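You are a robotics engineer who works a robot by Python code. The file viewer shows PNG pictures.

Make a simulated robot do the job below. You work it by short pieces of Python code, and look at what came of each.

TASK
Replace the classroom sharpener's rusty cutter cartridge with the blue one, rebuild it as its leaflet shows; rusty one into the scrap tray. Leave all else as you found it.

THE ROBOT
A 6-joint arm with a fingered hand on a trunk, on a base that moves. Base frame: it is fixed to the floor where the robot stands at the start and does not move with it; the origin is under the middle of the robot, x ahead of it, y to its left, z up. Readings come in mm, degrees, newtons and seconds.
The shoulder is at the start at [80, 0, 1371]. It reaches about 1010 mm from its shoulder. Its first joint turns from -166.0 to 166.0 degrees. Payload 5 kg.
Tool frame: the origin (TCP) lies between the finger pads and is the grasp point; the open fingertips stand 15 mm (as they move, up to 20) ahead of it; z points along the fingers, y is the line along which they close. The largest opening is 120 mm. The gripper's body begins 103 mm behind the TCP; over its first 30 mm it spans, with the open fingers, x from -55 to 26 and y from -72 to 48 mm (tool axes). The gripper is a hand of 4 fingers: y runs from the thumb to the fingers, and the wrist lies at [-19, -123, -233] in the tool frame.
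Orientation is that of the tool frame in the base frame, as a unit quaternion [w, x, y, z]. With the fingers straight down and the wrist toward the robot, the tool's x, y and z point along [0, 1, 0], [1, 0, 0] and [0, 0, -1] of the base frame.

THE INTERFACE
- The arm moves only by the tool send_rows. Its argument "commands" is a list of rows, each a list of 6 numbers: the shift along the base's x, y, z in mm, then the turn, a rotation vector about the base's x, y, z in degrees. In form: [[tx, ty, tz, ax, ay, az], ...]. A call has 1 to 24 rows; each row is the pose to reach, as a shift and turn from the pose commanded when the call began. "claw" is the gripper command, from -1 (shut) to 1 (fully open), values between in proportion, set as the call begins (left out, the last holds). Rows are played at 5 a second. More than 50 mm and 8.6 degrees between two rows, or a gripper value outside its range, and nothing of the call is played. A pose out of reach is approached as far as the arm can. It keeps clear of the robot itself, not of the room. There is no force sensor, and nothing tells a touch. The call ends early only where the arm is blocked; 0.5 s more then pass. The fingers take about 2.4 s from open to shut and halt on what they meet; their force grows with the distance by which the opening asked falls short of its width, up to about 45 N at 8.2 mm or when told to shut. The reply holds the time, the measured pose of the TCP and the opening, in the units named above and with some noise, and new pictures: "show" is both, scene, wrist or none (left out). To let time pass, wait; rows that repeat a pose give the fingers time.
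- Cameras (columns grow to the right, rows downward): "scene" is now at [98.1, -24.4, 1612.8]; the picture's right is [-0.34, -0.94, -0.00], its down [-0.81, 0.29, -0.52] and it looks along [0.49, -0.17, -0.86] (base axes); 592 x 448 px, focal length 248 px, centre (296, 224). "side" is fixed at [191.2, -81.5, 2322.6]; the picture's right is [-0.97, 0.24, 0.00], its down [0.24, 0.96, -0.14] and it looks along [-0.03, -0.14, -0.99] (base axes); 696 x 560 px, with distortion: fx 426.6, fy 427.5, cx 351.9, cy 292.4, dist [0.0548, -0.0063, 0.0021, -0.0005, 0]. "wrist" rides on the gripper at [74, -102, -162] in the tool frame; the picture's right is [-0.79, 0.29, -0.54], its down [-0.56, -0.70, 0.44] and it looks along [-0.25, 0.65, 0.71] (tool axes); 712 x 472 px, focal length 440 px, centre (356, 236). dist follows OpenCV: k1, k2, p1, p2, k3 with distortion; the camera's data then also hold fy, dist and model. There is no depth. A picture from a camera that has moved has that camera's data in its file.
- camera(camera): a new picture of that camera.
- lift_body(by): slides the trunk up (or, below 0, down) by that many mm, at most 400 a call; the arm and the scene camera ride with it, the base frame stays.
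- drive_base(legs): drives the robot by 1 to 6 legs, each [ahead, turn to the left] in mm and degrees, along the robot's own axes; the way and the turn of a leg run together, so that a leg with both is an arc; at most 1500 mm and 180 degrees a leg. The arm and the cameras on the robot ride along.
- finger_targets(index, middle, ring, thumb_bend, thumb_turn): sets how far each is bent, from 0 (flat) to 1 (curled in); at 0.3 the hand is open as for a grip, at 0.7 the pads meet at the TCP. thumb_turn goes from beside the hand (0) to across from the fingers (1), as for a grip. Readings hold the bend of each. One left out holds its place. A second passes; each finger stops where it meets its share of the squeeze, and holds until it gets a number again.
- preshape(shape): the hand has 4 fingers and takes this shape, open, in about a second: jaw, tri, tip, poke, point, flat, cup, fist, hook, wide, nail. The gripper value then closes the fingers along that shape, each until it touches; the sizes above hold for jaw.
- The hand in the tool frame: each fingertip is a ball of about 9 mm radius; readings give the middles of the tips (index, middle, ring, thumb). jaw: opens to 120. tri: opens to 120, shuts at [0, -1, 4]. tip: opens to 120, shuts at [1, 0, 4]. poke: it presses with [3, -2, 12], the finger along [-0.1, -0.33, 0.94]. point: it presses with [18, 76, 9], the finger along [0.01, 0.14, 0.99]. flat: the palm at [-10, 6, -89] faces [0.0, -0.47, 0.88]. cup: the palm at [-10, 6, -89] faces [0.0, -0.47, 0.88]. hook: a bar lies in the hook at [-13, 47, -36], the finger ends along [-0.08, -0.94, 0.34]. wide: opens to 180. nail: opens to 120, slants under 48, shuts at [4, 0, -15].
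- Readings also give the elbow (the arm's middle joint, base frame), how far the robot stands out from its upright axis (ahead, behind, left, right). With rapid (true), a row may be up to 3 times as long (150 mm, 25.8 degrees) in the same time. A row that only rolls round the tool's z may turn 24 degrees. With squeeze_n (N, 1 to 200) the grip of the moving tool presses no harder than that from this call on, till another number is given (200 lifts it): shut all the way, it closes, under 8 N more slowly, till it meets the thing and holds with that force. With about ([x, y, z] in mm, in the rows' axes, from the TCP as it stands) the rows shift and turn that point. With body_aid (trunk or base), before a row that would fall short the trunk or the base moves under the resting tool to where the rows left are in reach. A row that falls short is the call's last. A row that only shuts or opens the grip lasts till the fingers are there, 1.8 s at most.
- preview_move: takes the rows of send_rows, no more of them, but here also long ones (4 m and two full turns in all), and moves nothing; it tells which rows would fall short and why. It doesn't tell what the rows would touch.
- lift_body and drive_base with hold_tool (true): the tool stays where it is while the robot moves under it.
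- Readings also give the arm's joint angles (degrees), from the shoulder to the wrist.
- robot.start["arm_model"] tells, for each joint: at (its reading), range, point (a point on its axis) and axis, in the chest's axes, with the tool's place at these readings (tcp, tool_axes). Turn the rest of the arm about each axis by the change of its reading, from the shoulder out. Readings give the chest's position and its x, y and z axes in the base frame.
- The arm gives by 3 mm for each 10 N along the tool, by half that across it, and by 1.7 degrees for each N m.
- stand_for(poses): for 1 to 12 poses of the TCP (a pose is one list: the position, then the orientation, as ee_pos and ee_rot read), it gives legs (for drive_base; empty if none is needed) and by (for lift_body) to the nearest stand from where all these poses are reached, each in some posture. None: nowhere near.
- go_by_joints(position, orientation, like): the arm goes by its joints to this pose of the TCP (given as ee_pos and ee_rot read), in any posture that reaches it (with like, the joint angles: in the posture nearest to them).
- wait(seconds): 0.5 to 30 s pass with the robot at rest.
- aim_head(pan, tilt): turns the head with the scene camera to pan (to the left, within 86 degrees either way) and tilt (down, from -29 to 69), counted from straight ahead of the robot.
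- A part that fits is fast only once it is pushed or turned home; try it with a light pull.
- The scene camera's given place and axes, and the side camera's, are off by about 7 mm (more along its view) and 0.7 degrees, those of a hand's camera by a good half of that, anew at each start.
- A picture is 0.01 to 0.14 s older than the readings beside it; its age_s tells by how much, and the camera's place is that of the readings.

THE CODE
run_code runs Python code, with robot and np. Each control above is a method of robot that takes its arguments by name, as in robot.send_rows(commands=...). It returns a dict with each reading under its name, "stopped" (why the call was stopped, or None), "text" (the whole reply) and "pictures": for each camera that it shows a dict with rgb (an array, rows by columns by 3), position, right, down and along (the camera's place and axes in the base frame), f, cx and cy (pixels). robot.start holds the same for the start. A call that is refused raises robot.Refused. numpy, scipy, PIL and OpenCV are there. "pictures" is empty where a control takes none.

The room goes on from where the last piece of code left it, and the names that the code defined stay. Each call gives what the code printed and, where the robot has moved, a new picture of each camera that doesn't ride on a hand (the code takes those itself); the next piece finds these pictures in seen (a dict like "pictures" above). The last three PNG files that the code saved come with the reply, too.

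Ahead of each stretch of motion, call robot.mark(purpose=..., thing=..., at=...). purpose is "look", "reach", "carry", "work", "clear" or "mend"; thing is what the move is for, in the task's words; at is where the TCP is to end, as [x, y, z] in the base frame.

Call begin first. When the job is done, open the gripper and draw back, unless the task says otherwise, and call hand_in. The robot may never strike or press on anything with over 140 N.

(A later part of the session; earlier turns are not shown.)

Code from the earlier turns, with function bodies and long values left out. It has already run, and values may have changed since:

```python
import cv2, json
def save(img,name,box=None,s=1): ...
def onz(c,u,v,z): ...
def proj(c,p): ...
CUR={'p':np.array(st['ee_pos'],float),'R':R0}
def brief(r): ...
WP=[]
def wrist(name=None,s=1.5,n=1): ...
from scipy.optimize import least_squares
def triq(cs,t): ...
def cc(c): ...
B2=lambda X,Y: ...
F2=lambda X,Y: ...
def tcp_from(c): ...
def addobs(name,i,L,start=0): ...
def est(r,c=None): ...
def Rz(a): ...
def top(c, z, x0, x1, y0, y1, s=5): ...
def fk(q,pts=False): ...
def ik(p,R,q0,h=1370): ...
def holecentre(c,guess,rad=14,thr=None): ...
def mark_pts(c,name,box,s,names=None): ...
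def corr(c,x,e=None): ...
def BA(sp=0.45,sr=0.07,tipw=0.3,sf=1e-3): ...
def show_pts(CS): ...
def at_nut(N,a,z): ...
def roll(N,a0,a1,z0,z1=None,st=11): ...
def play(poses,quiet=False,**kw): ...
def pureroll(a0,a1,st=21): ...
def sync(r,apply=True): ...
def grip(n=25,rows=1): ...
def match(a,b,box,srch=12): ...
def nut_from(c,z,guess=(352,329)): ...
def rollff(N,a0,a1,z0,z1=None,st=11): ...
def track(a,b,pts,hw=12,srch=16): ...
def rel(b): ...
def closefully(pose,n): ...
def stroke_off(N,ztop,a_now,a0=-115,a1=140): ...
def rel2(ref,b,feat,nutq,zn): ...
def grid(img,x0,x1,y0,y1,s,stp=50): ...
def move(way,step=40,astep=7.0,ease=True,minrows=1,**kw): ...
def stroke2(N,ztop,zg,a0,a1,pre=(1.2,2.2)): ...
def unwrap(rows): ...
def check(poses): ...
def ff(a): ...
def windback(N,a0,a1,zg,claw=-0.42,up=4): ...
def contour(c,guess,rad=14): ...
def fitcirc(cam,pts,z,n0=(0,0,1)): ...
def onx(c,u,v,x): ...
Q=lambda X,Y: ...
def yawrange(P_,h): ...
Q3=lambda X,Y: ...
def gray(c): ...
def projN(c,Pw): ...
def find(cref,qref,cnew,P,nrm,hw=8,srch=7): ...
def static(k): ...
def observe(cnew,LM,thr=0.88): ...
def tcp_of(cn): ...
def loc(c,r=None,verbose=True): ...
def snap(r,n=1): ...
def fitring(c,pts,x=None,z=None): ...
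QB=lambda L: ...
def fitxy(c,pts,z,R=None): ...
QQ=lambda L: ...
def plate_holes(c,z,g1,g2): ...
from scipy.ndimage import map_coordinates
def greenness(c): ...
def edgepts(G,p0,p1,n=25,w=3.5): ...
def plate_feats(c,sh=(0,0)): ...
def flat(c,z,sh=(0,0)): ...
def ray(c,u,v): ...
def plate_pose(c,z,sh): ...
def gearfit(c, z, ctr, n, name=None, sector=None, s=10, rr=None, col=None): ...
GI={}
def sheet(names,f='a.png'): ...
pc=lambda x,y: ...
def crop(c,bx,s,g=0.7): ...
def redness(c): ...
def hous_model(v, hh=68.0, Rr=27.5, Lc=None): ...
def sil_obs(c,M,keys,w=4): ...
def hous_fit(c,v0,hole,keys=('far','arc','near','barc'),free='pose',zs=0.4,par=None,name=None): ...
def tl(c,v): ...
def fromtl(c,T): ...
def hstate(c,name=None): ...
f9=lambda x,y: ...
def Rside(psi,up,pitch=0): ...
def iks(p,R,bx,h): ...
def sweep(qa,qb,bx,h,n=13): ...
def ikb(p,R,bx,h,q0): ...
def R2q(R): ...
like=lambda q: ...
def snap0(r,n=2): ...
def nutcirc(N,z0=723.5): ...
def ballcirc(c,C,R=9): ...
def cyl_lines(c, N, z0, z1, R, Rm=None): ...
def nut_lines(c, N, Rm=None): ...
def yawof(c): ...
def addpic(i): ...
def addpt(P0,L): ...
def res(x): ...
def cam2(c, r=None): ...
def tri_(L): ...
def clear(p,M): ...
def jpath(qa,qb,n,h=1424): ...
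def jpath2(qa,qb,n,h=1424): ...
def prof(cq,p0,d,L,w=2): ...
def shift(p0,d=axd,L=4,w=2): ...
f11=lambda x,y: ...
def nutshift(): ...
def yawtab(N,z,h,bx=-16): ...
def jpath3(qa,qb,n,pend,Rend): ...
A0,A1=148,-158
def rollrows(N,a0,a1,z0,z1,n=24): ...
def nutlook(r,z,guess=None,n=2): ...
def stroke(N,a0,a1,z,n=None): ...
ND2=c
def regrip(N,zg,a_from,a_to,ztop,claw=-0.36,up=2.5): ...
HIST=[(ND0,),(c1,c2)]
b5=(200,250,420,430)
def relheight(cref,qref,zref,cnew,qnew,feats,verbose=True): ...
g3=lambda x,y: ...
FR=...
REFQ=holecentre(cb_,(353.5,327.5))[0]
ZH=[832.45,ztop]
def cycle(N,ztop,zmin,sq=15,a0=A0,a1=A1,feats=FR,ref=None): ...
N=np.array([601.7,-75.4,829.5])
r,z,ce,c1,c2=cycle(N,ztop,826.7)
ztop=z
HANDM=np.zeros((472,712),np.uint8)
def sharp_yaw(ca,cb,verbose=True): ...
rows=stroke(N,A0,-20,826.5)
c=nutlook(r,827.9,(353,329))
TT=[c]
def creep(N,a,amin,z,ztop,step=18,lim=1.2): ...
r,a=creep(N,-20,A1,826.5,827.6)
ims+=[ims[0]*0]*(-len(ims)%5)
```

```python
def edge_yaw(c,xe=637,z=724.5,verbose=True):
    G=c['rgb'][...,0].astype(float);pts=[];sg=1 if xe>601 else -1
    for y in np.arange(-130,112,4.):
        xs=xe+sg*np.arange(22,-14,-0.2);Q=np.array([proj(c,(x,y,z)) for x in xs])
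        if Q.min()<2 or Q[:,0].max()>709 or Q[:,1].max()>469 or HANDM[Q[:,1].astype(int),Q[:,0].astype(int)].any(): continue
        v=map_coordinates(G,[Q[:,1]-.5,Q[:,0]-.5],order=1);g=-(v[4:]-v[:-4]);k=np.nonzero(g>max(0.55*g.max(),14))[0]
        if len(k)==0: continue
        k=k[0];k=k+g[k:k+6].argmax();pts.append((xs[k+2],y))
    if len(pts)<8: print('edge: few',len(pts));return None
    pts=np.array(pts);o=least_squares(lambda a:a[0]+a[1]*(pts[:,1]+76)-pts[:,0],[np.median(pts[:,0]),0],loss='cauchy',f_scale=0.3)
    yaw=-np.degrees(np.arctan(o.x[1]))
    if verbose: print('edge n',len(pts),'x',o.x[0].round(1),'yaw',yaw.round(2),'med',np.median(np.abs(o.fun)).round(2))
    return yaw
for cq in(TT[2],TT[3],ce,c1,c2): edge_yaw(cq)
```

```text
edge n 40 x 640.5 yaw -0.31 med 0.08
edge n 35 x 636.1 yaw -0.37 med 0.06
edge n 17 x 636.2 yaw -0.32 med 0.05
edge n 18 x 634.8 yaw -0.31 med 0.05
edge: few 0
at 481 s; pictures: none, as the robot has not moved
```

```python
def creep2(N,a,amin,z,y0=-0.33,step=17,lim=1.0):
    while a>amin+0.1:
        a2=max(a-step,amin);p=np.array([N[0],N[1],z])
        r=play([(p,Rz((a+a2)/2)),(p,Rz(a2))],quiet=True);a=a2
        c=snap(r,n=2);x=edge_yaw(c);TT.append(c);print('  yaw',a,'tips',r['fingertips'][0],r['fingertips'][1],r['fingertips'][3])
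        if x is None or abs(x-y0)>lim: break
    return r,a
r,a=creep2(N,a,A1,826.5)
def strip(L,name='a.png'):
    ims=[crop(cq,(300,285,400,365),3,0.7) for cq in L];ims+=[ims[0]*0]*(-len(ims)%5)
    save(np.concatenate([np.concatenate(ims[i:i+5],1) for i in range(0,len(ims),5)],0),name)
strip(TT);save(TT[-1]['rgb'],'b.png',None,1.5)
```

```text
wrist pic 195 [676.3  25.4 987.8]
loc n 2 tcp [600.97 -74.84 825.17] err [-0.73  0.56 -1.33] rot err [ 0.14 -0.39 -0.07]
edge n 30 x 635.2 yaw -0.54 med 0.08
  yaw -91 tips [12.1, 17.4, 4.4] [-10.1, 16.5, 3.8] [-0.6, -18.4, 3.1]
wrist pic 196 [7.035e+02 4.000e-01 9.881e+02]
loc n 0 tcp [601.27 -74.23 825.7 ] err [-0.43  1.17 -0.8 ] rot err [ 0.11 -0.05 -0.02]
edge n 27 x 635.3 yaw -0.55 med 0.1
  yaw -108 tips [12.1, 17.4, 4.4] [-10.1, 16.5, 3.8] [-0.6, -18.4, 3.1]
wrist pic 197 [718.  -34.1 988.1]
loc n 0 tcp [600.86 -74.94 825.96] err [-0.84  0.46 -0.54] rot err [-0.1  -0.58  0.04]
edge n 24 x 634.5 yaw -0.39 med 0.06
  yaw -125 tips [12.1, 17.4, 4.4] [-10.1, 16.5, 3.8] [-0.9, -18.6, 3.5]
wrist pic 198 [727.8 -70.1 988.6]
loc n 0 tcp [601.91 -75.43 826.82] err [ 0.21 -0.03  0.32] rot err [-0.06 -0.06  0.55]
edge n 20 x 635.0 yaw -0.34 med 0.08
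  yaw -142 tips [12.1, 17.4, 4.4] [-9.8, 18.2, 3.9] [-1.6, -18.5, 2.5]
wrist pic 199 [ 725. -106.  987.]
loc n 1 tcp [602.33 -75.45 825.73] err [ 0.63 -0.05 -0.77] rot err [0.09 0.27 0.17]
edge n 17 x 635.5 yaw -0.34 med 0.06
  yaw -158 tips [12.1, 17.4, 4.4] [-12.6, 17.6, 4.6] [-3.5, -18.8, 3.2]
at 485 s; pictures: scene, side, a.png, b.png
```

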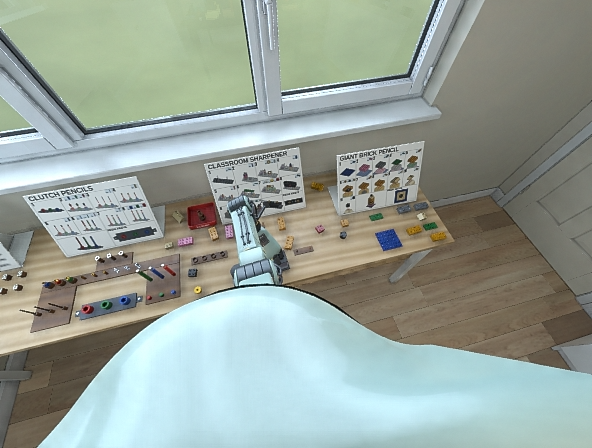

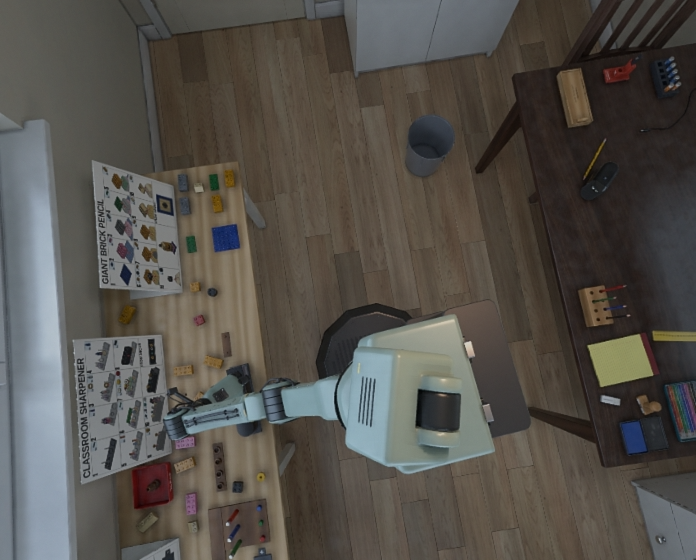

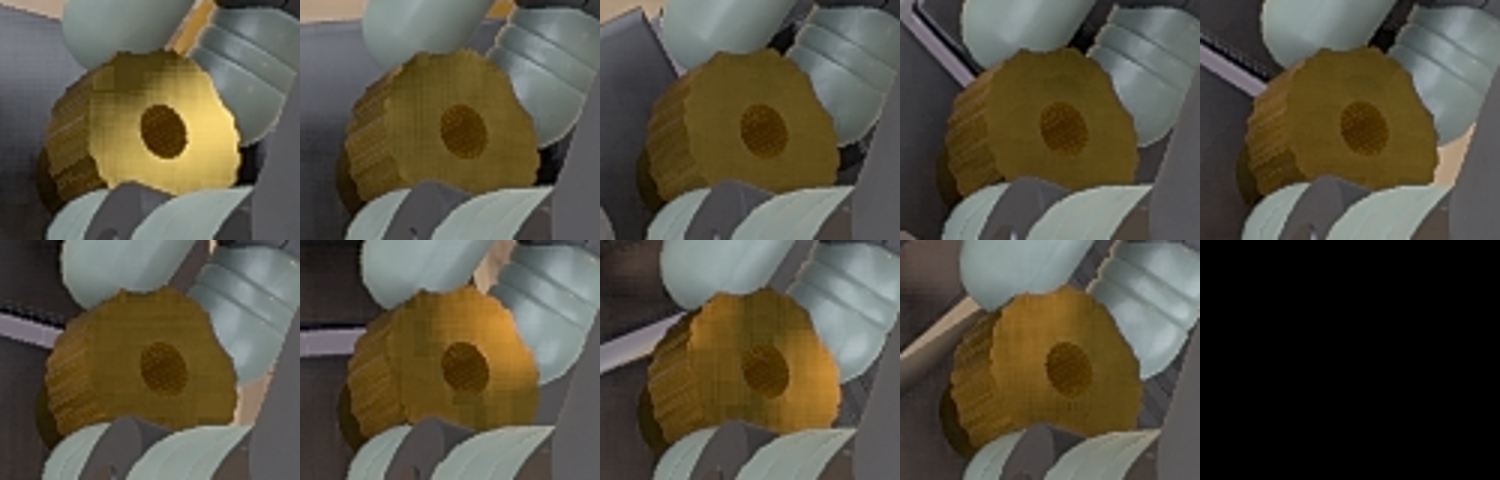

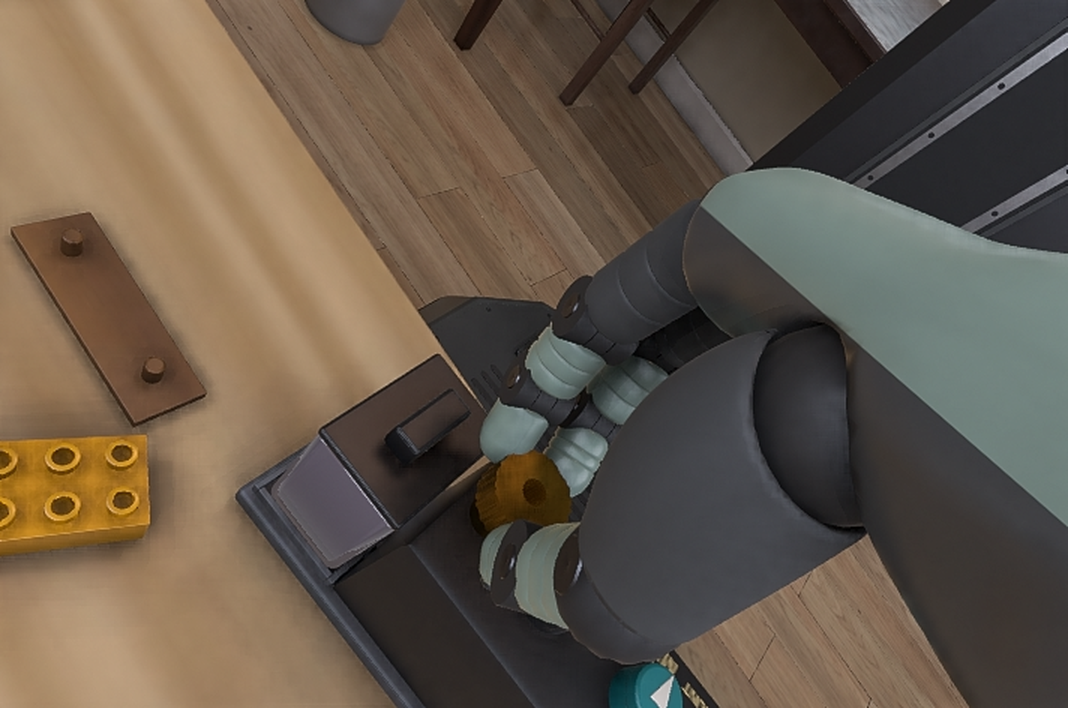

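```python
N=np.array([601.7,-74.9,827.4])
r,c1,c2=regrip(N,826.6,A1,0,827.4);sharp_yaw(ND2,c2)
R5=loc(WP[5],None,False);q5=holecentre(R5,proj(R5,[597.5,-73.8,828]))[0];print(q5,onz(R5,*q5,827.4),R5['tcp'],yawof(WP[5]))
save(R5['rgb'],'a.png',None,1.5);save(c2['rgb'],'b.png',None,1.5)
```

```text
wrist pic 200 [ 724.3 -105.9  988.2]
loc n 1 tcp [601.17 -74.38 827.01] err [-0.53  1.02 -0.49] rot err [ 0.32  0.23 -0.02]
hole px [353. 329.] 211 N [600.68 -74.04 827.4 ] in tool [-0.5   0.33 -0.39]
t 489.1 pos [601.3, -74.9, 826.4] rotvs R0 [-0.2  0.2  0.2] w 39.9 stop None
wrist pic 201 [501.3  -1.4 988.5]
loc n 74 tcp [602.34 -75.19 826.36] err [ 0.64 -0.29 -0.24] rot err [-0.04  0.15  0.08]
hole px [353.3 332.3] 221 N [600.89 -76.09 827.4 ] in tool [-0.9  -1.45 -1.04]
sharpener: n 28 about [587.  11.] shift [ 0.29 -0.18] yaw 0.02 med res 0.06 spread [11. 26.]
[350.67540092 331.207689  ] [596.77097042 -74.33725487 827.4       ] [597.87586509 -74.47620882 827.31780596] (-2, 0)
at 489 s; pictures: scene, side, a.png, b.png
```

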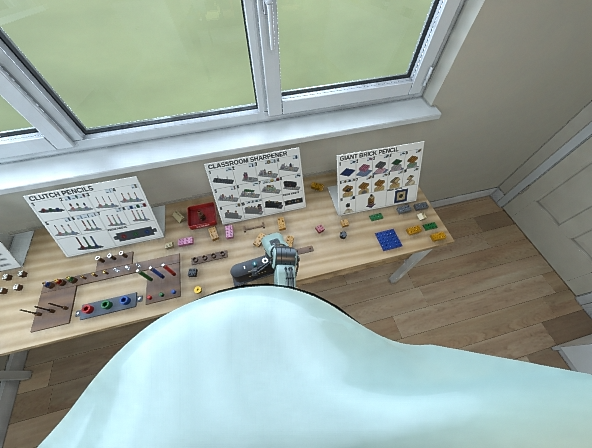

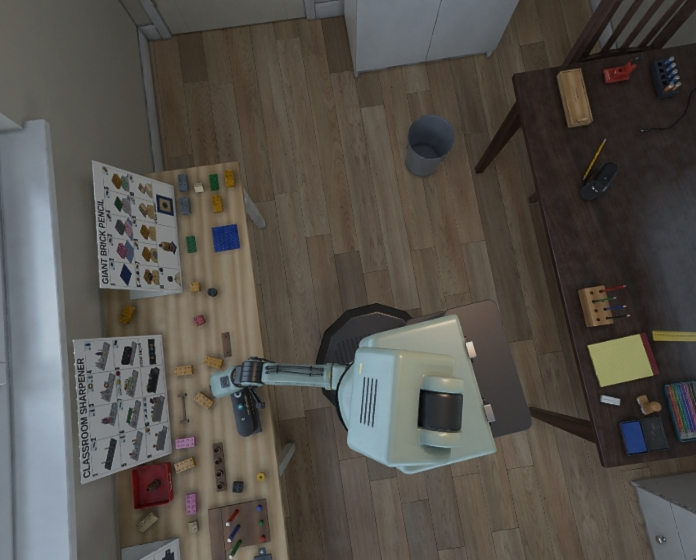

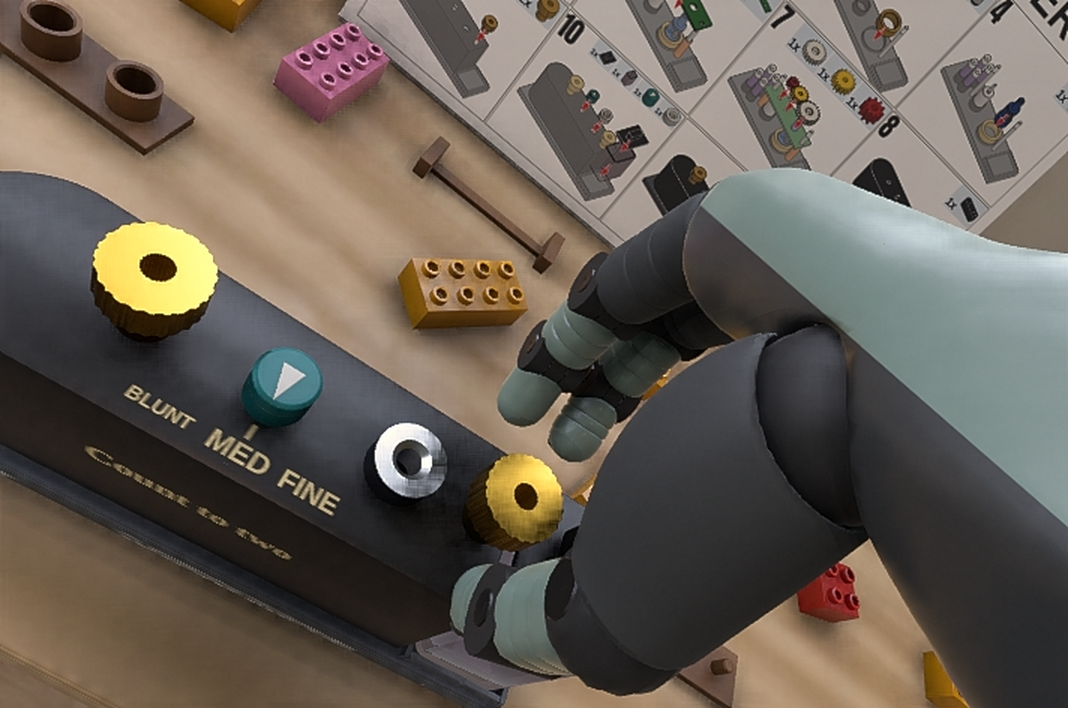

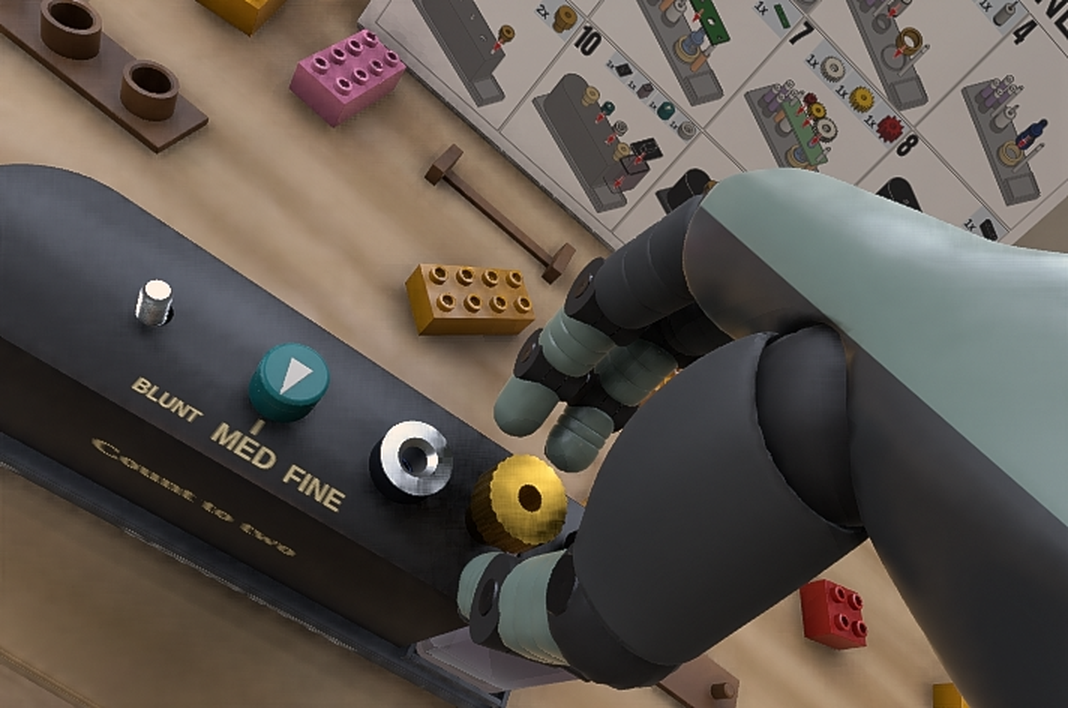

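```python
def knurl(c,ztop,n=None,sector=None,name=None,guess=(353,329)):
    q,a=holecentre(c,guess,rad=11);P=onz(c,*q,ztop);G=c['rgb'].astype(float);G=G[...,0]+G[...,1]-1.2*G[...,2]
    yaw=np.degrees(np.arctan2(-c['R'].apply([1,0,0])[0],c['R'].apply([1,0,0])[1]))
    sector=sector or (62,150)
    th=np.arange(sector[0],sector[1],0.5)+yaw;rr=np.arange(11.5,15.5,0.1)
    W=P+np.stack([np.cos(np.radians(th))[:,None]*rr,np.sin(np.radians(th))[:,None]*rr,0*th[:,None]*rr],-1)
    Q=projN(c,W);V=map_coordinates(G,[Q[...,1]-.5,Q[...,0]-.5],order=1)
    s=V[:,(rr>12.8)&(rr<14.0)].mean(1);s=s-np.convolve(np.pad(s,15,'reflect'),np.ones(31)/31,'valid');s*=np.hanning(len(s))
    if n is None: return [(k,round(abs((s*np.exp(1j*k*np.radians(th))).sum())/len(s),1)) for k in range(14,34)]
    z=(s*np.exp(1j*n*np.radians(th))).sum();ph=(np.degrees(np.angle(z))/n)%(360/n)
    print('knurl world',ph.round(1),'in hand',((ph-yaw)%(360/n)).round(1),'amp',round(abs(z)/len(s),1),'yaw',yaw.round(1));return ph
print(knurl(c2,827.4,sector=(-60,150)));print(knurl(R5,827.4,sector=(-60,150),guess=(350.7,331.2)))
GI['k']=top(c2,827.4,583,619,-94,-58,18);sheet(['k'])
```

```text
[(14, np.float64(0.5)), (15, np.float64(0.4)), (16, np.float64(0.5)), (17, np.float64(0.6)), (18, np.float64(0.5)), (19, np.float64(0.4)), (20, np.float64(0.8)), (21, np.float64(1.3)), (22, np.float64(1.8)), (23, np.float64(3.0)), (24, np.float64(3.8)), (25, np.float64(3.0)), (26, np.float64(1.3)), (27, np.float64(0.5)), (28, np.float64(0.7)), (29, np.float64(0.5)), (30, np.float64(0.5)), (31, np.float64(0.7)), (32, np.float64(0.8)), (33, np.float64(0.8))]
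[(14, np.float64(0.8)), (15, np.float64(0.8)), (16, np.float64(0.8)), (17, np.float64(0.6)), (18, np.float64(0.7)), (19, np.float64(1.4)), (20, np.float64(1.9)), (21, np.float64(1.9)), (22, np.float64(1.3)), (23, np.float64(2.4)), (24, np.float64(3.6)), (25, np.float64(3.2)), (26, np.float64(1.9)), (27, np.float64(1.7)), (28, np.float64(1.5)), (29, np.float64(1.3)), (30, np.float64(1.6)), (31, np.float64(2.0)), (32, np.float64(1.9)), (33, np.float64(1.2))]
at 489 s; pictures: a.png
```

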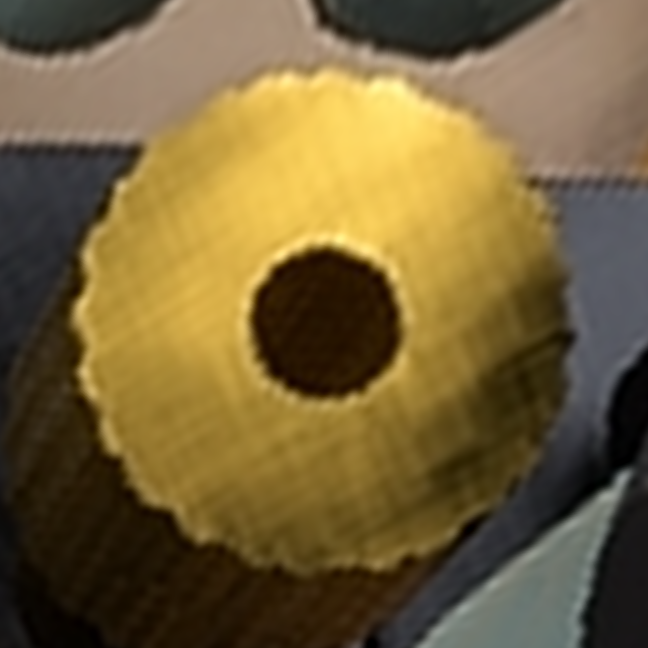

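```python
k0=knurl(c2,827.4,24)
r=play([(CUR['p'].copy(),CUR['R'])],claw=-1,squeeze_n=25,quiet=True)
c=snap(r,n=2);kprev=knurl(c,827.4,24);TU=[c];CREF=c2
def tighten(N,a,z,ztop,kprev,nmax=6,step=10,cref=None):
    for k in range(nmax):
        p=np.array([N[0],N[1],z]);r=play([(p,Rz(a-step/2)),(p,Rz(a-step))],quiet=True);a-=step
        c=snap(r,n=2);TU.append(c);kk=knurl(c,ztop,24);d=(kprev-kk+2.5)%15-2.5;kprev=kk;x=sharp_yaw(cref,c)
        print('  hand',a,'nut turned',round(d,1),'tips',r['fingertips'][0],r['fingertips'][1],r['fingertips'][3])
        if d<step*0.5 or x is None or abs(x[2])>1: break
    return r,a,kprev
r,a,kprev=tighten(N,0,826.5,827.4,kprev,cref=CREF)
strip(TU)
```

```text
knurl world 12.6 in hand 12.5 amp 6.8 yaw 0.1
wrist pic 202 [501.4  -1.3 988.3]
loc n 75 tcp [602.42 -75.22 826.04] err [ 0.72 -0.32 -0.56] rot err [-0.03  0.17  0.05]
knurl world 12.9 in hand 12.8 amp 5.5 yaw 0.0
wrist pic 203 [514.9  15.6 987.9]
loc n 58 tcp [602.65 -74.4  825.8 ] err [ 0.95  0.5  -0.7 ] rot err [0.15 0.05 0.35]
knurl world 12.5 in hand 7.1 amp 6.1 yaw -9.6
sharpener: n 25 about [586.   9.] shift [-0.   -0.08] yaw 0.12 med res 0.08 spread [10. 25.]
  hand -10 nut turned 0.4 tips [10.3, 13.3, 4.1] [-12.4, 15.4, 4.7] [-2.7, -21.1, 3.1]
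at 491 s; pictures: scene, side, a.png
```

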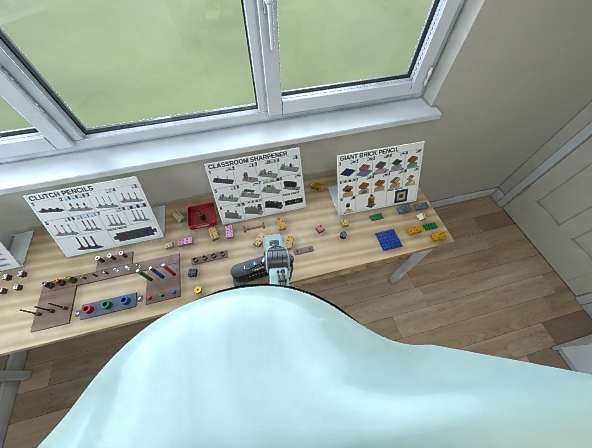

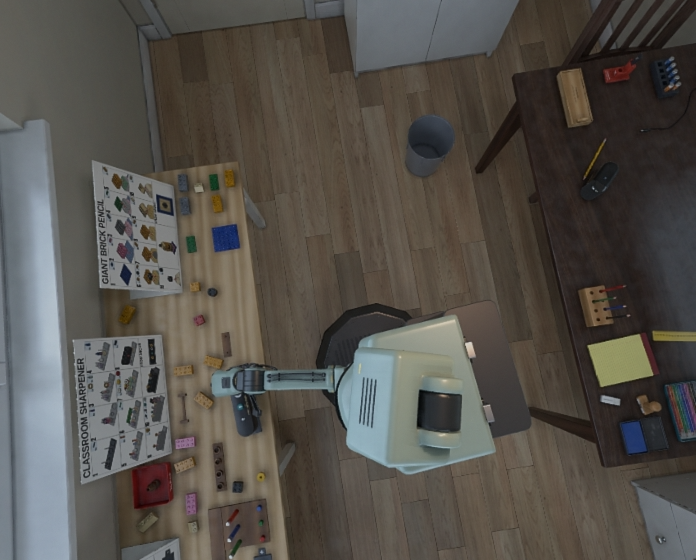

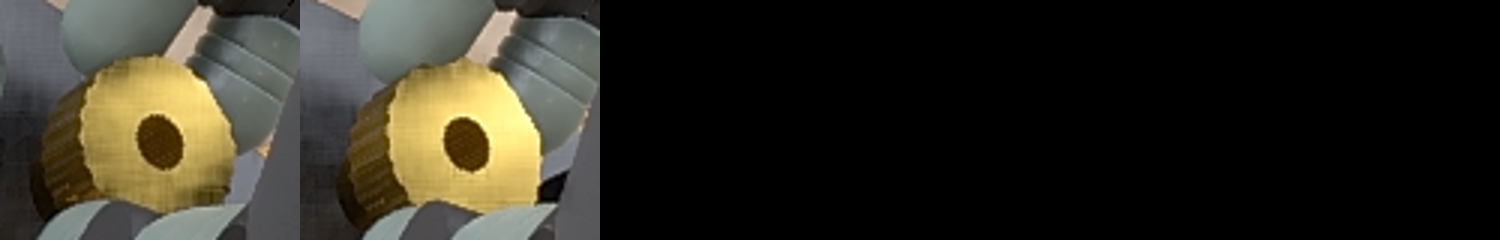

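```python
for k in range(2):
    r,a,kprev=tighten(N,a,826.5,827.4,kprev,nmax=1,cref=CREF)
    x=sharp_yaw(CREF,TU[-1],False)
    if x is None or abs(x[2])>1: break
strip(TU)
```

```text
wrist pic 204 [531.2  29.3 987.3]
loc n 39 tcp [603.   -74.45 825.99] err [ 1.3   0.45 -0.51] rot err [-0.07  0.07  0.58]
knurl world 9.5 in hand 13.9 amp 1.3 yaw -19.4
sharpener: n 24 about [585.   7.] shift [ 0.21 -0.02] yaw 0.05 med res 0.06 spread [ 9. 24.]
  hand -20 nut turned 3.0 tips [12.4, 13.1, 3.2] [-12.0, 15.6, 4.0] [-4.0, -21.6, 2.4]
wrist pic 205 [550.2  39.4 987.7]
loc n 40 tcp [603.33 -74.95 825.81] err [ 1.63 -0.05 -0.69] rot err [ 0.15 -0.15  0.63]
knurl world 5.4 in hand 4.7 amp 0.5 yaw -29.4
sharpener: n 23 about [584.   5.] shift [0.54 0.1 ] yaw 0.03 med res 0.05 spread [ 8. 23.]
  hand -30 nut turned 4.1 tips [11.6, 14.3, 3.8] [-12.9, 14.6, 4.2] [-5.3, -20.4, 2.9]
at 493 s; pictures: scene, side, a.png
```

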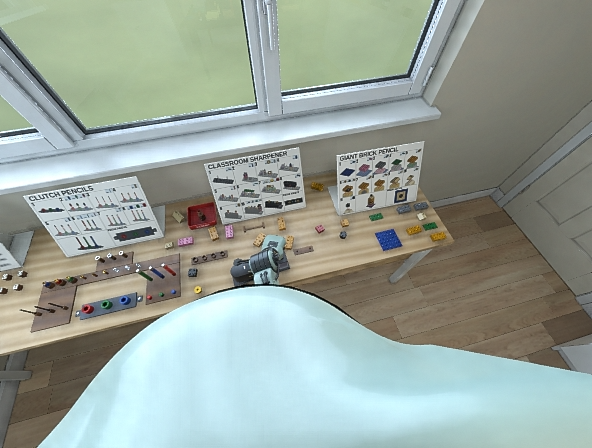

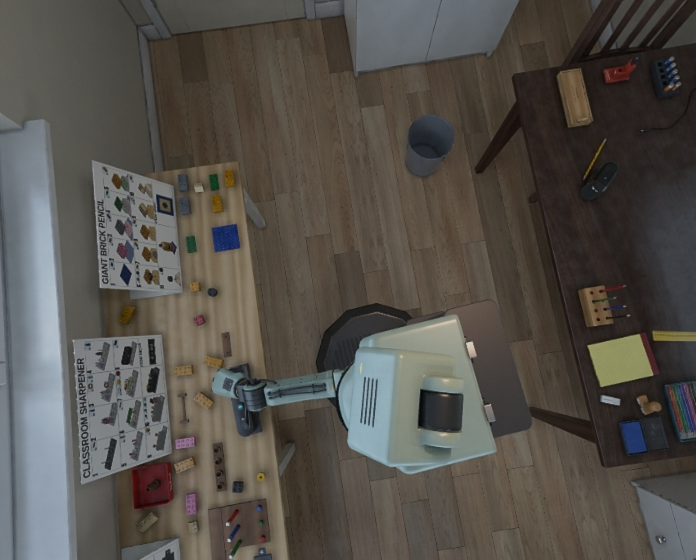

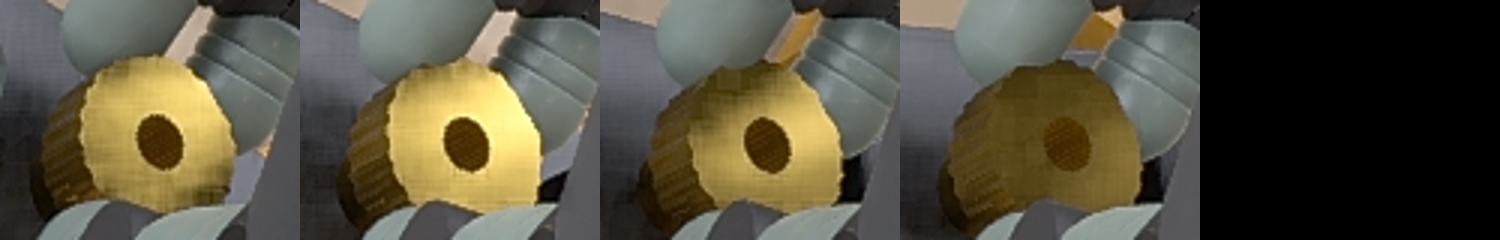

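```python
def knurl2(c,ztop,sectors=((55,150),(-125,-62)),guess=(353,331),show=None):
    q,a=holecentre(c,guess,rad=11);P=onz(c,*q,ztop);G=c['rgb'].astype(float)
    yaw=np.degrees(np.arctan2(-c['R'].apply([1,0,0])[0],c['R'].apply([1,0,0])[1]));zs=[]
    for sec in sectors:
        th=np.arange(sec[0],sec[1],0.5)+yaw;rr=np.arange(12.0,15.3,0.05)
        W=P+np.stack([np.cos(np.radians(th))[:,None]*rr,np.sin(np.radians(th))[:,None]*rr,0*th[:,None]*rr],-1)
        Q=projN(c,W);V=np.stack([map_coordinates(G[...,k],[Q[...,1]-.5,Q[...,0]-.5],order=3) for k in range(3)],-1)
        D=np.linalg.norm(V-V[:,:6].mean(1,keepdims=True),axis=2);thr=np.maximum(0.5*np.median(D[:,-8:]),6)
        e=rr[np.where((D>thr).any(1),(D>thr).argmax(1),len(rr)-1)]
        s=np.clip(e-np.convolve(np.pad(e,15,'reflect'),np.ones(31)/31,'valid'),-.5,.5);w=np.hanning(len(s))**0.5
        zs.append(2*(s*w*np.exp(24j*np.radians(th))).sum()/w.sum())
    z=sum(zs);ph=(np.degrees(np.angle(z))/24)%15
    print('yaw',yaw.round(1),'knurl world',ph.round(1),[((np.degrees(np.angle(k))/24%15).round(1),round(abs(k),2)) for k in zs]);return ph
for cq in [c2]+TU: knurl2(cq,827.4)
for i,cq in enumerate(TU): GI[i]=(255*(top(cq,827.4,584,619,-93,-58,10)/255.)**0.6).astype(np.uint8)
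sheet(range(len(TU)))
print('end of last stroke');[knurl2(cq,827.5,guess=(354,329)) for cq in TT];
print('first loosening');[knurl2(loc(WP[i],None,False),827.4,guess=(351,331)) for i in(5,6,9,10,11)];
```

```text
yaw 0.1 knurl world 13.3 [(np.float64(12.8), np.float64(0.25)), (np.float64(14.6), np.float64(0.09))]
yaw 0.0 knurl world 13.2 [(np.float64(12.0), np.float64(0.21)), (np.float64(1.2), np.float64(0.11))]
yaw -9.6 knurl world 12.6 [(np.float64(11.8), np.float64(0.22)), (np.float64(13.5), np.float64(0.17))]
yaw -19.4 knurl world 7.2 [(np.float64(8.0), np.float64(0.16)), (np.float64(6.5), np.float64(0.21))]
yaw -29.4 knurl world 4.9 [(np.float64(10.1), np.float64(0.14)), (np.float64(4.0), np.float64(0.29))]
end of last stroke
yaw -20.2 knurl world 4.4 [(np.float64(13.3), np.float64(0.09)), (np.float64(4.9), np.float64(0.24))]
yaw -38.0 knurl world 1.7 [(np.float64(2.4), np.float64(0.22)), (np.float64(0.9), np.float64(0.21))]
yaw -56.1 knurl world 0.3 [(np.float64(2.3), np.float64(0.13)), (np.float64(12.5), np.float64(0.11))]
yaw -73.9 knurl world 10.8 [(np.float64(12.0), np.float64(0.2)), (np.float64(9.3), np.float64(0.15))]
yaw -91.1 knurl world 8.9 [(np.float64(11.1), np.float64(0.15)), (np.float64(8.1), np.float64(0.37))]
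yaw -108.0 knurl world 6.8 [(np.float64(13.5), np.float64(0.19)), (np.float64(6.3), np.float64(0.28))]
yaw -125.0 knurl world 9.5 [(np.float64(10.1), np.float64(0.17)), (np.float64(7.5), np.float64(0.07))]
yaw -141.5 knurl world 2.3 [(np.float64(14.1), np.float64(0.09)), (np.float64(4.3), np.float64(0.12))]
yaw -157.8 knurl world 11.5 [(np.float64(7.6), np.float64(0.05)), (np.float64(12.1), np.float64(0.19))]
first loosening
yaw -2.3 knurl world 10.1 [(np.float64(9.8), np.float64(0.22)), (np.float64(10.6), np.float64(0.11))]
yaw -2.3 knurl world 9.8 [(np.float64(9.7), np.float64(0.25)), (np.float64(9.8), np.float64(0.25))]
yaw -2.4 knurl world 11.6 [(np.float64(9.4), np.float64(0.2)), (np.float64(13.5), np.float64(0.22))]
yaw 14.9 knurl world 0.1 [(np.float64(11.4), np.float64(0.18)), (np.float64(2.4), np.float64(0.22))]
yaw 99.9 knurl world 2.2 [(np.float64(4.8), np.float64(0.15)), (np.float64(13.8), np.float64(0.14))]
at 493 s; pictures: a.png
```

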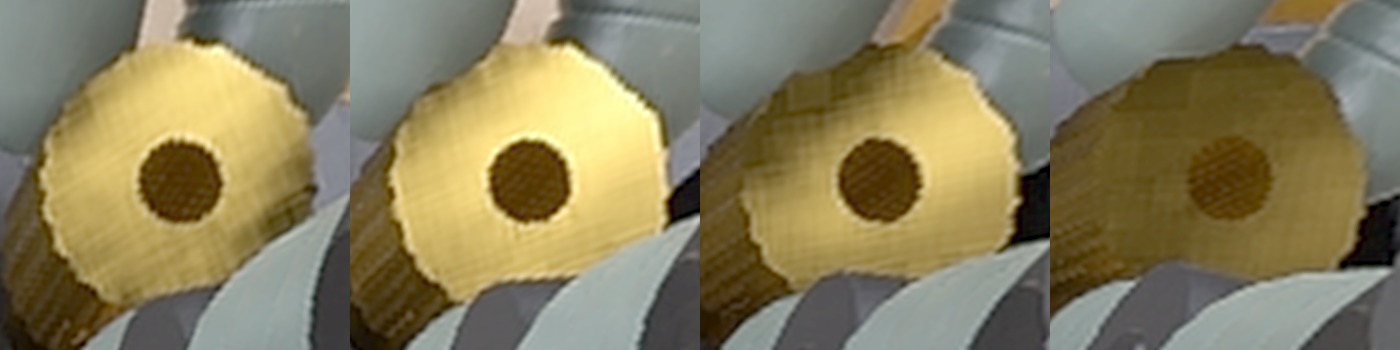

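```python
print(FR, REFQ)
w=wrist('w.png',1.5,n=2)
sc=robot.camera(camera='scene')['pictures']['scene']; sd=robot.camera(camera='side')['pictures']['side']
save(sc['rgb'],'sc.png',None,2); save(sd['rgb'],'sd.png',None,1.6)
```

```text
[((206.66666666666666, 293.3333333333333), 795, 8), ((281.6666666666667, 295.6666666666667), 795, 7), ((207.33333333333334, 415.66666666666663), 795, 8), ((291.6666666666667, 406.66666666666663), 795, 8), ((245.0, 315.0), 808, 7), ((268.3333333333333, 315.0), 808, 7), ((250.0, 373.3333333333333), 808, 7), ((271.0, 370.6666666666667), 808, 7), ((293.3333333333333, 296.0), 802, 6), ((157, 322), 735, 8), ((154, 451), 735, 8), ((378.33333333333337, 358.3333333333333), 811, 5)] [353.50532741 327.4922735 ]
wrist pic 206 [550.2  39.4 987.7]
at 493 s; pictures: w.png, sc.png, sd.png
```

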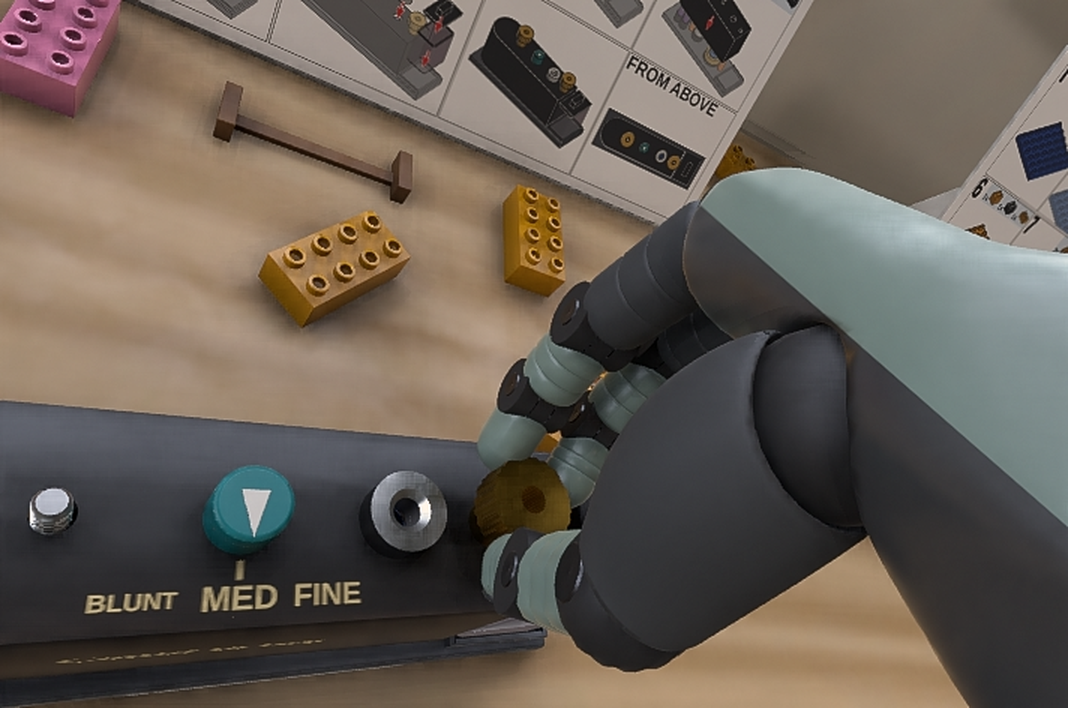

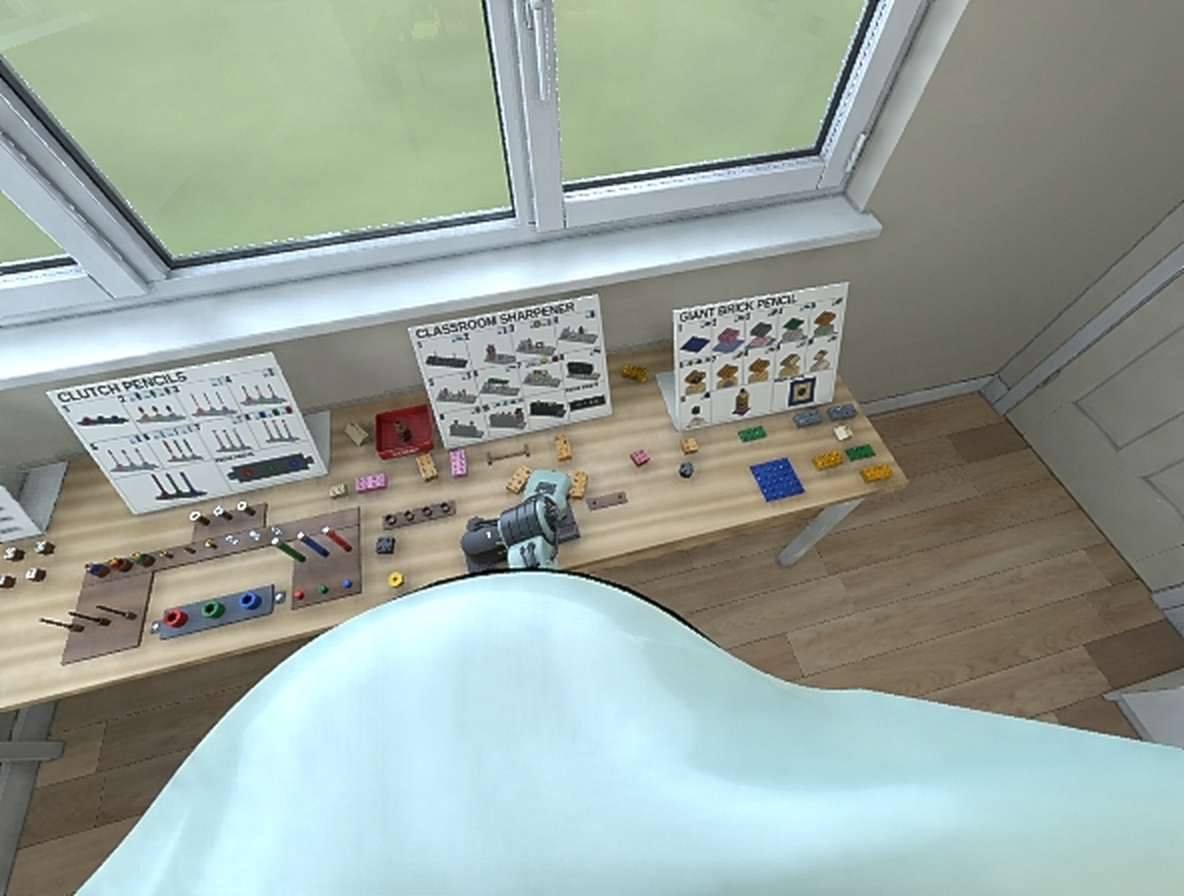

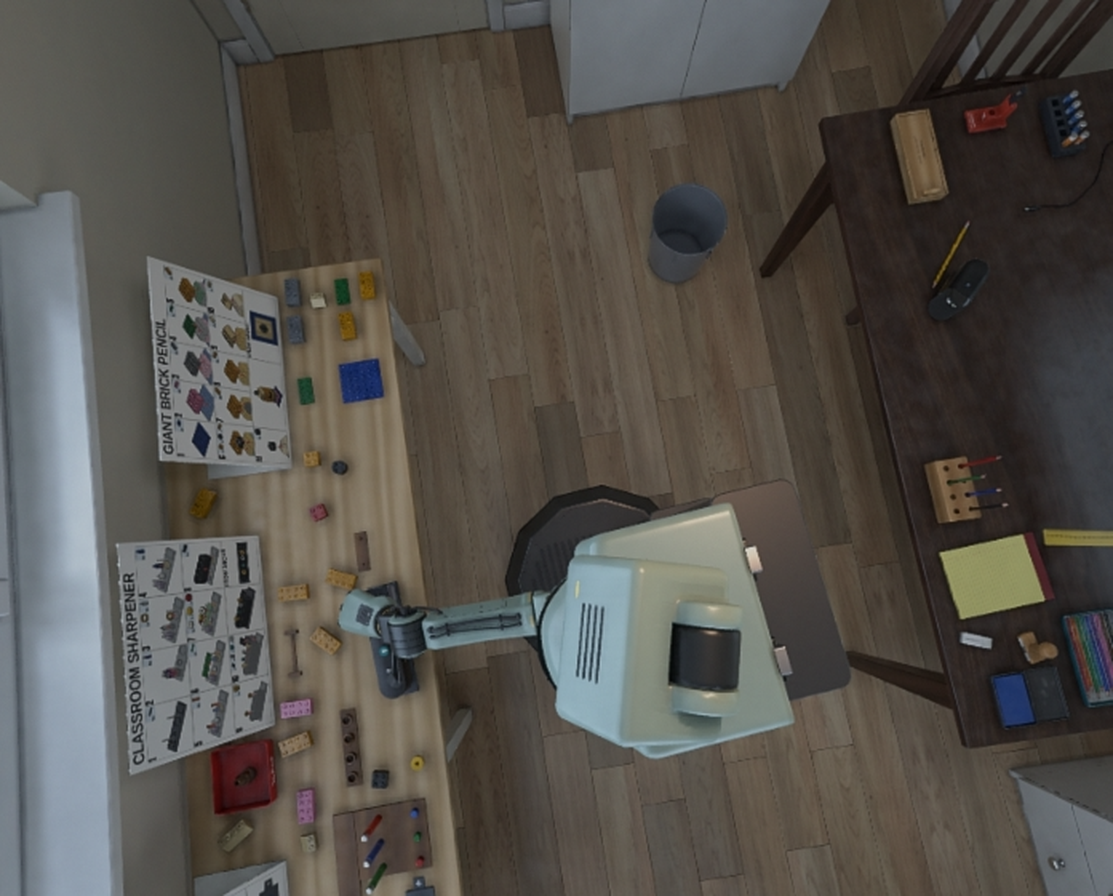

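```python
r,a,kprev=tighten(N,a,826.5,827.4,kprev,nmax=1,step=10,cref=CREF)
edge_yaw(TU[-1])
print(r['gripper_width'],r['ee_pos'],r['ee_rot'])
save(np.hstack([crop(c_,(310,285,400,375),5,0.55) for c_ in TU[-3:]]),'k.png')
```

```text
wrist pic 207 [568.2  44.5 987.5]
loc n 32 tcp [601.63 -77.62 826.07] err [-0.07 -2.72 -0.43] rot err [-0.   -0.25  0.65]
knurl world 10.0 in hand 4.4 amp 0.5 yaw -39.4
sharpener: n 18 about [581.  -4.] shift [0.69 0.19] yaw 0.01 med res 0.04 spread [ 2. 17.]
  hand -40 nut turned 10.3 tips [11.4, 16.4, 4.5] [-10.5, 12.7, 4.4] [-2.8, -20.8, 3.3]
edge n 40 x 654.8 yaw -0.35 med 0.1
15.2 [602.0, -77.3, 827.0] [0.002, 0.904, 0.428, 0.003]
at 494 s; pictures: scene, side, k.png
```

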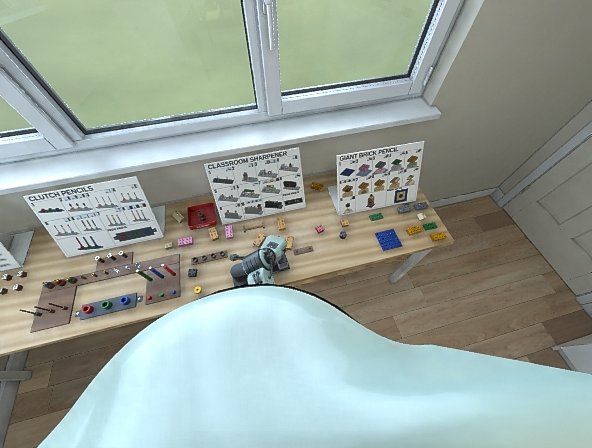

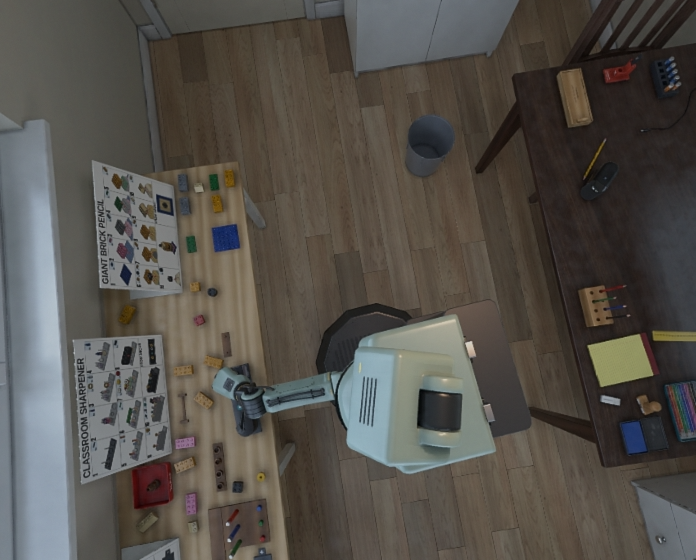

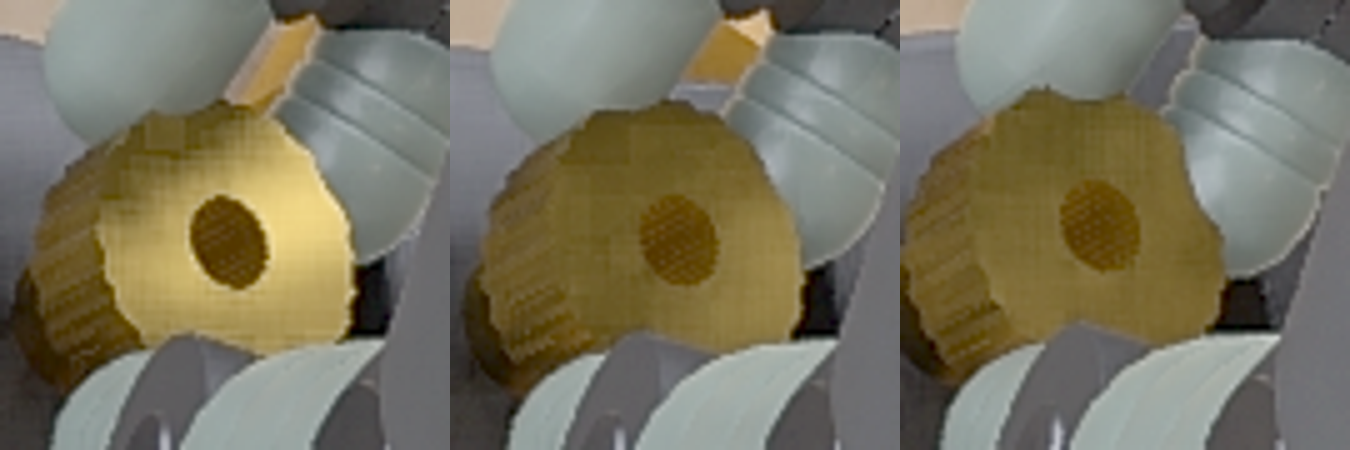

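```python
def rect(c,ztop,half=17,res=0.08,g=0.5):
    q,_=holecentre(c,(353,329),rad=11);P=onz(c,*q,ztop)
    s=np.arange(-half,half,res);X,Y=np.meshgrid(s,s,indexing='ij')
    W=P+np.stack([-X,-Y,0*X],-1);Q=projN(c,W)
    im=np.stack([map_coordinates(c['rgb'][...,k].astype(float),[Q[...,1]-.5,Q[...,0]-.5],order=3) for k in range(3)],-1)
    return (255*(np.clip(im,0,255)/255)**g).astype(np.uint8),P
cN=snap(r,n=6)
L=[rect(c_,827.4) for c_ in [CREF]+TU[-4:-1]+[cN]]
print([l[1].round(1) for l in L])
save(np.vstack([np.hstack([l[0] for l in L[:3]]),np.hstack([l[0] for l in L[2:]])]),'k.png')
for sec in [(62,150),(70,130),(90,170)]:
    print(sec,[round(knurl(c_,827.4,24,sector=sec),1) for c_ in TU[-4:-1]+[cN]])
```

```text
wrist pic 208 [568.2  44.5 987.5]
loc n 31 tcp [601.63 -77.61 826.07] err [-0.07 -2.71 -0.43] rot err [-0.   -0.25  0.64]
[array([600.9, -76.1, 827.4]), array([600.9, -75.9, 827.4]), array([601. , -75.8, 827.4]), array([601.1, -75.8, 827.4]), array([601.1, -75.7, 827.4])]
knurl world 12.5 in hand 7.1 amp 6.1 yaw -9.6
knurl world 9.5 in hand 13.9 amp 1.3 yaw -19.4
knurl world 5.4 in hand 4.7 amp 0.5 yaw -29.4
knurl world 10.0 in hand 4.4 amp 0.5 yaw -39.4
(62, 150) [np.float64(12.5), np.float64(9.5), np.float64(5.4), np.float64(10.0)]
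knurl world 12.6 in hand 7.3 amp 6.5 yaw -9.6
knurl world 11.5 in hand 0.9 amp 0.5 yaw -19.4
knurl world 5.7 in hand 5.1 amp 0.7 yaw -29.4
knurl world 10.6 in hand 4.9 amp 0.7 yaw -39.4
(70, 130) [np.float64(12.6), np.float64(11.5), np.float64(5.7), np.float64(10.6)]
knurl world 12.1 in hand 6.7 amp 5.7 yaw -9.6
knurl world 8.6 in hand 13.0 amp 3.0 yaw -19.4
knurl world 0.8 in hand 0.2 amp 0.2 yaw -29.4
knurl world 3.3 in hand 12.6 amp 0.7 yaw -39.4
(90, 170) [np.float64(12.1), np.float64(8.6), np.float64(0.8), np.float64(3.3)]
at 494 s; pictures: k.png
```

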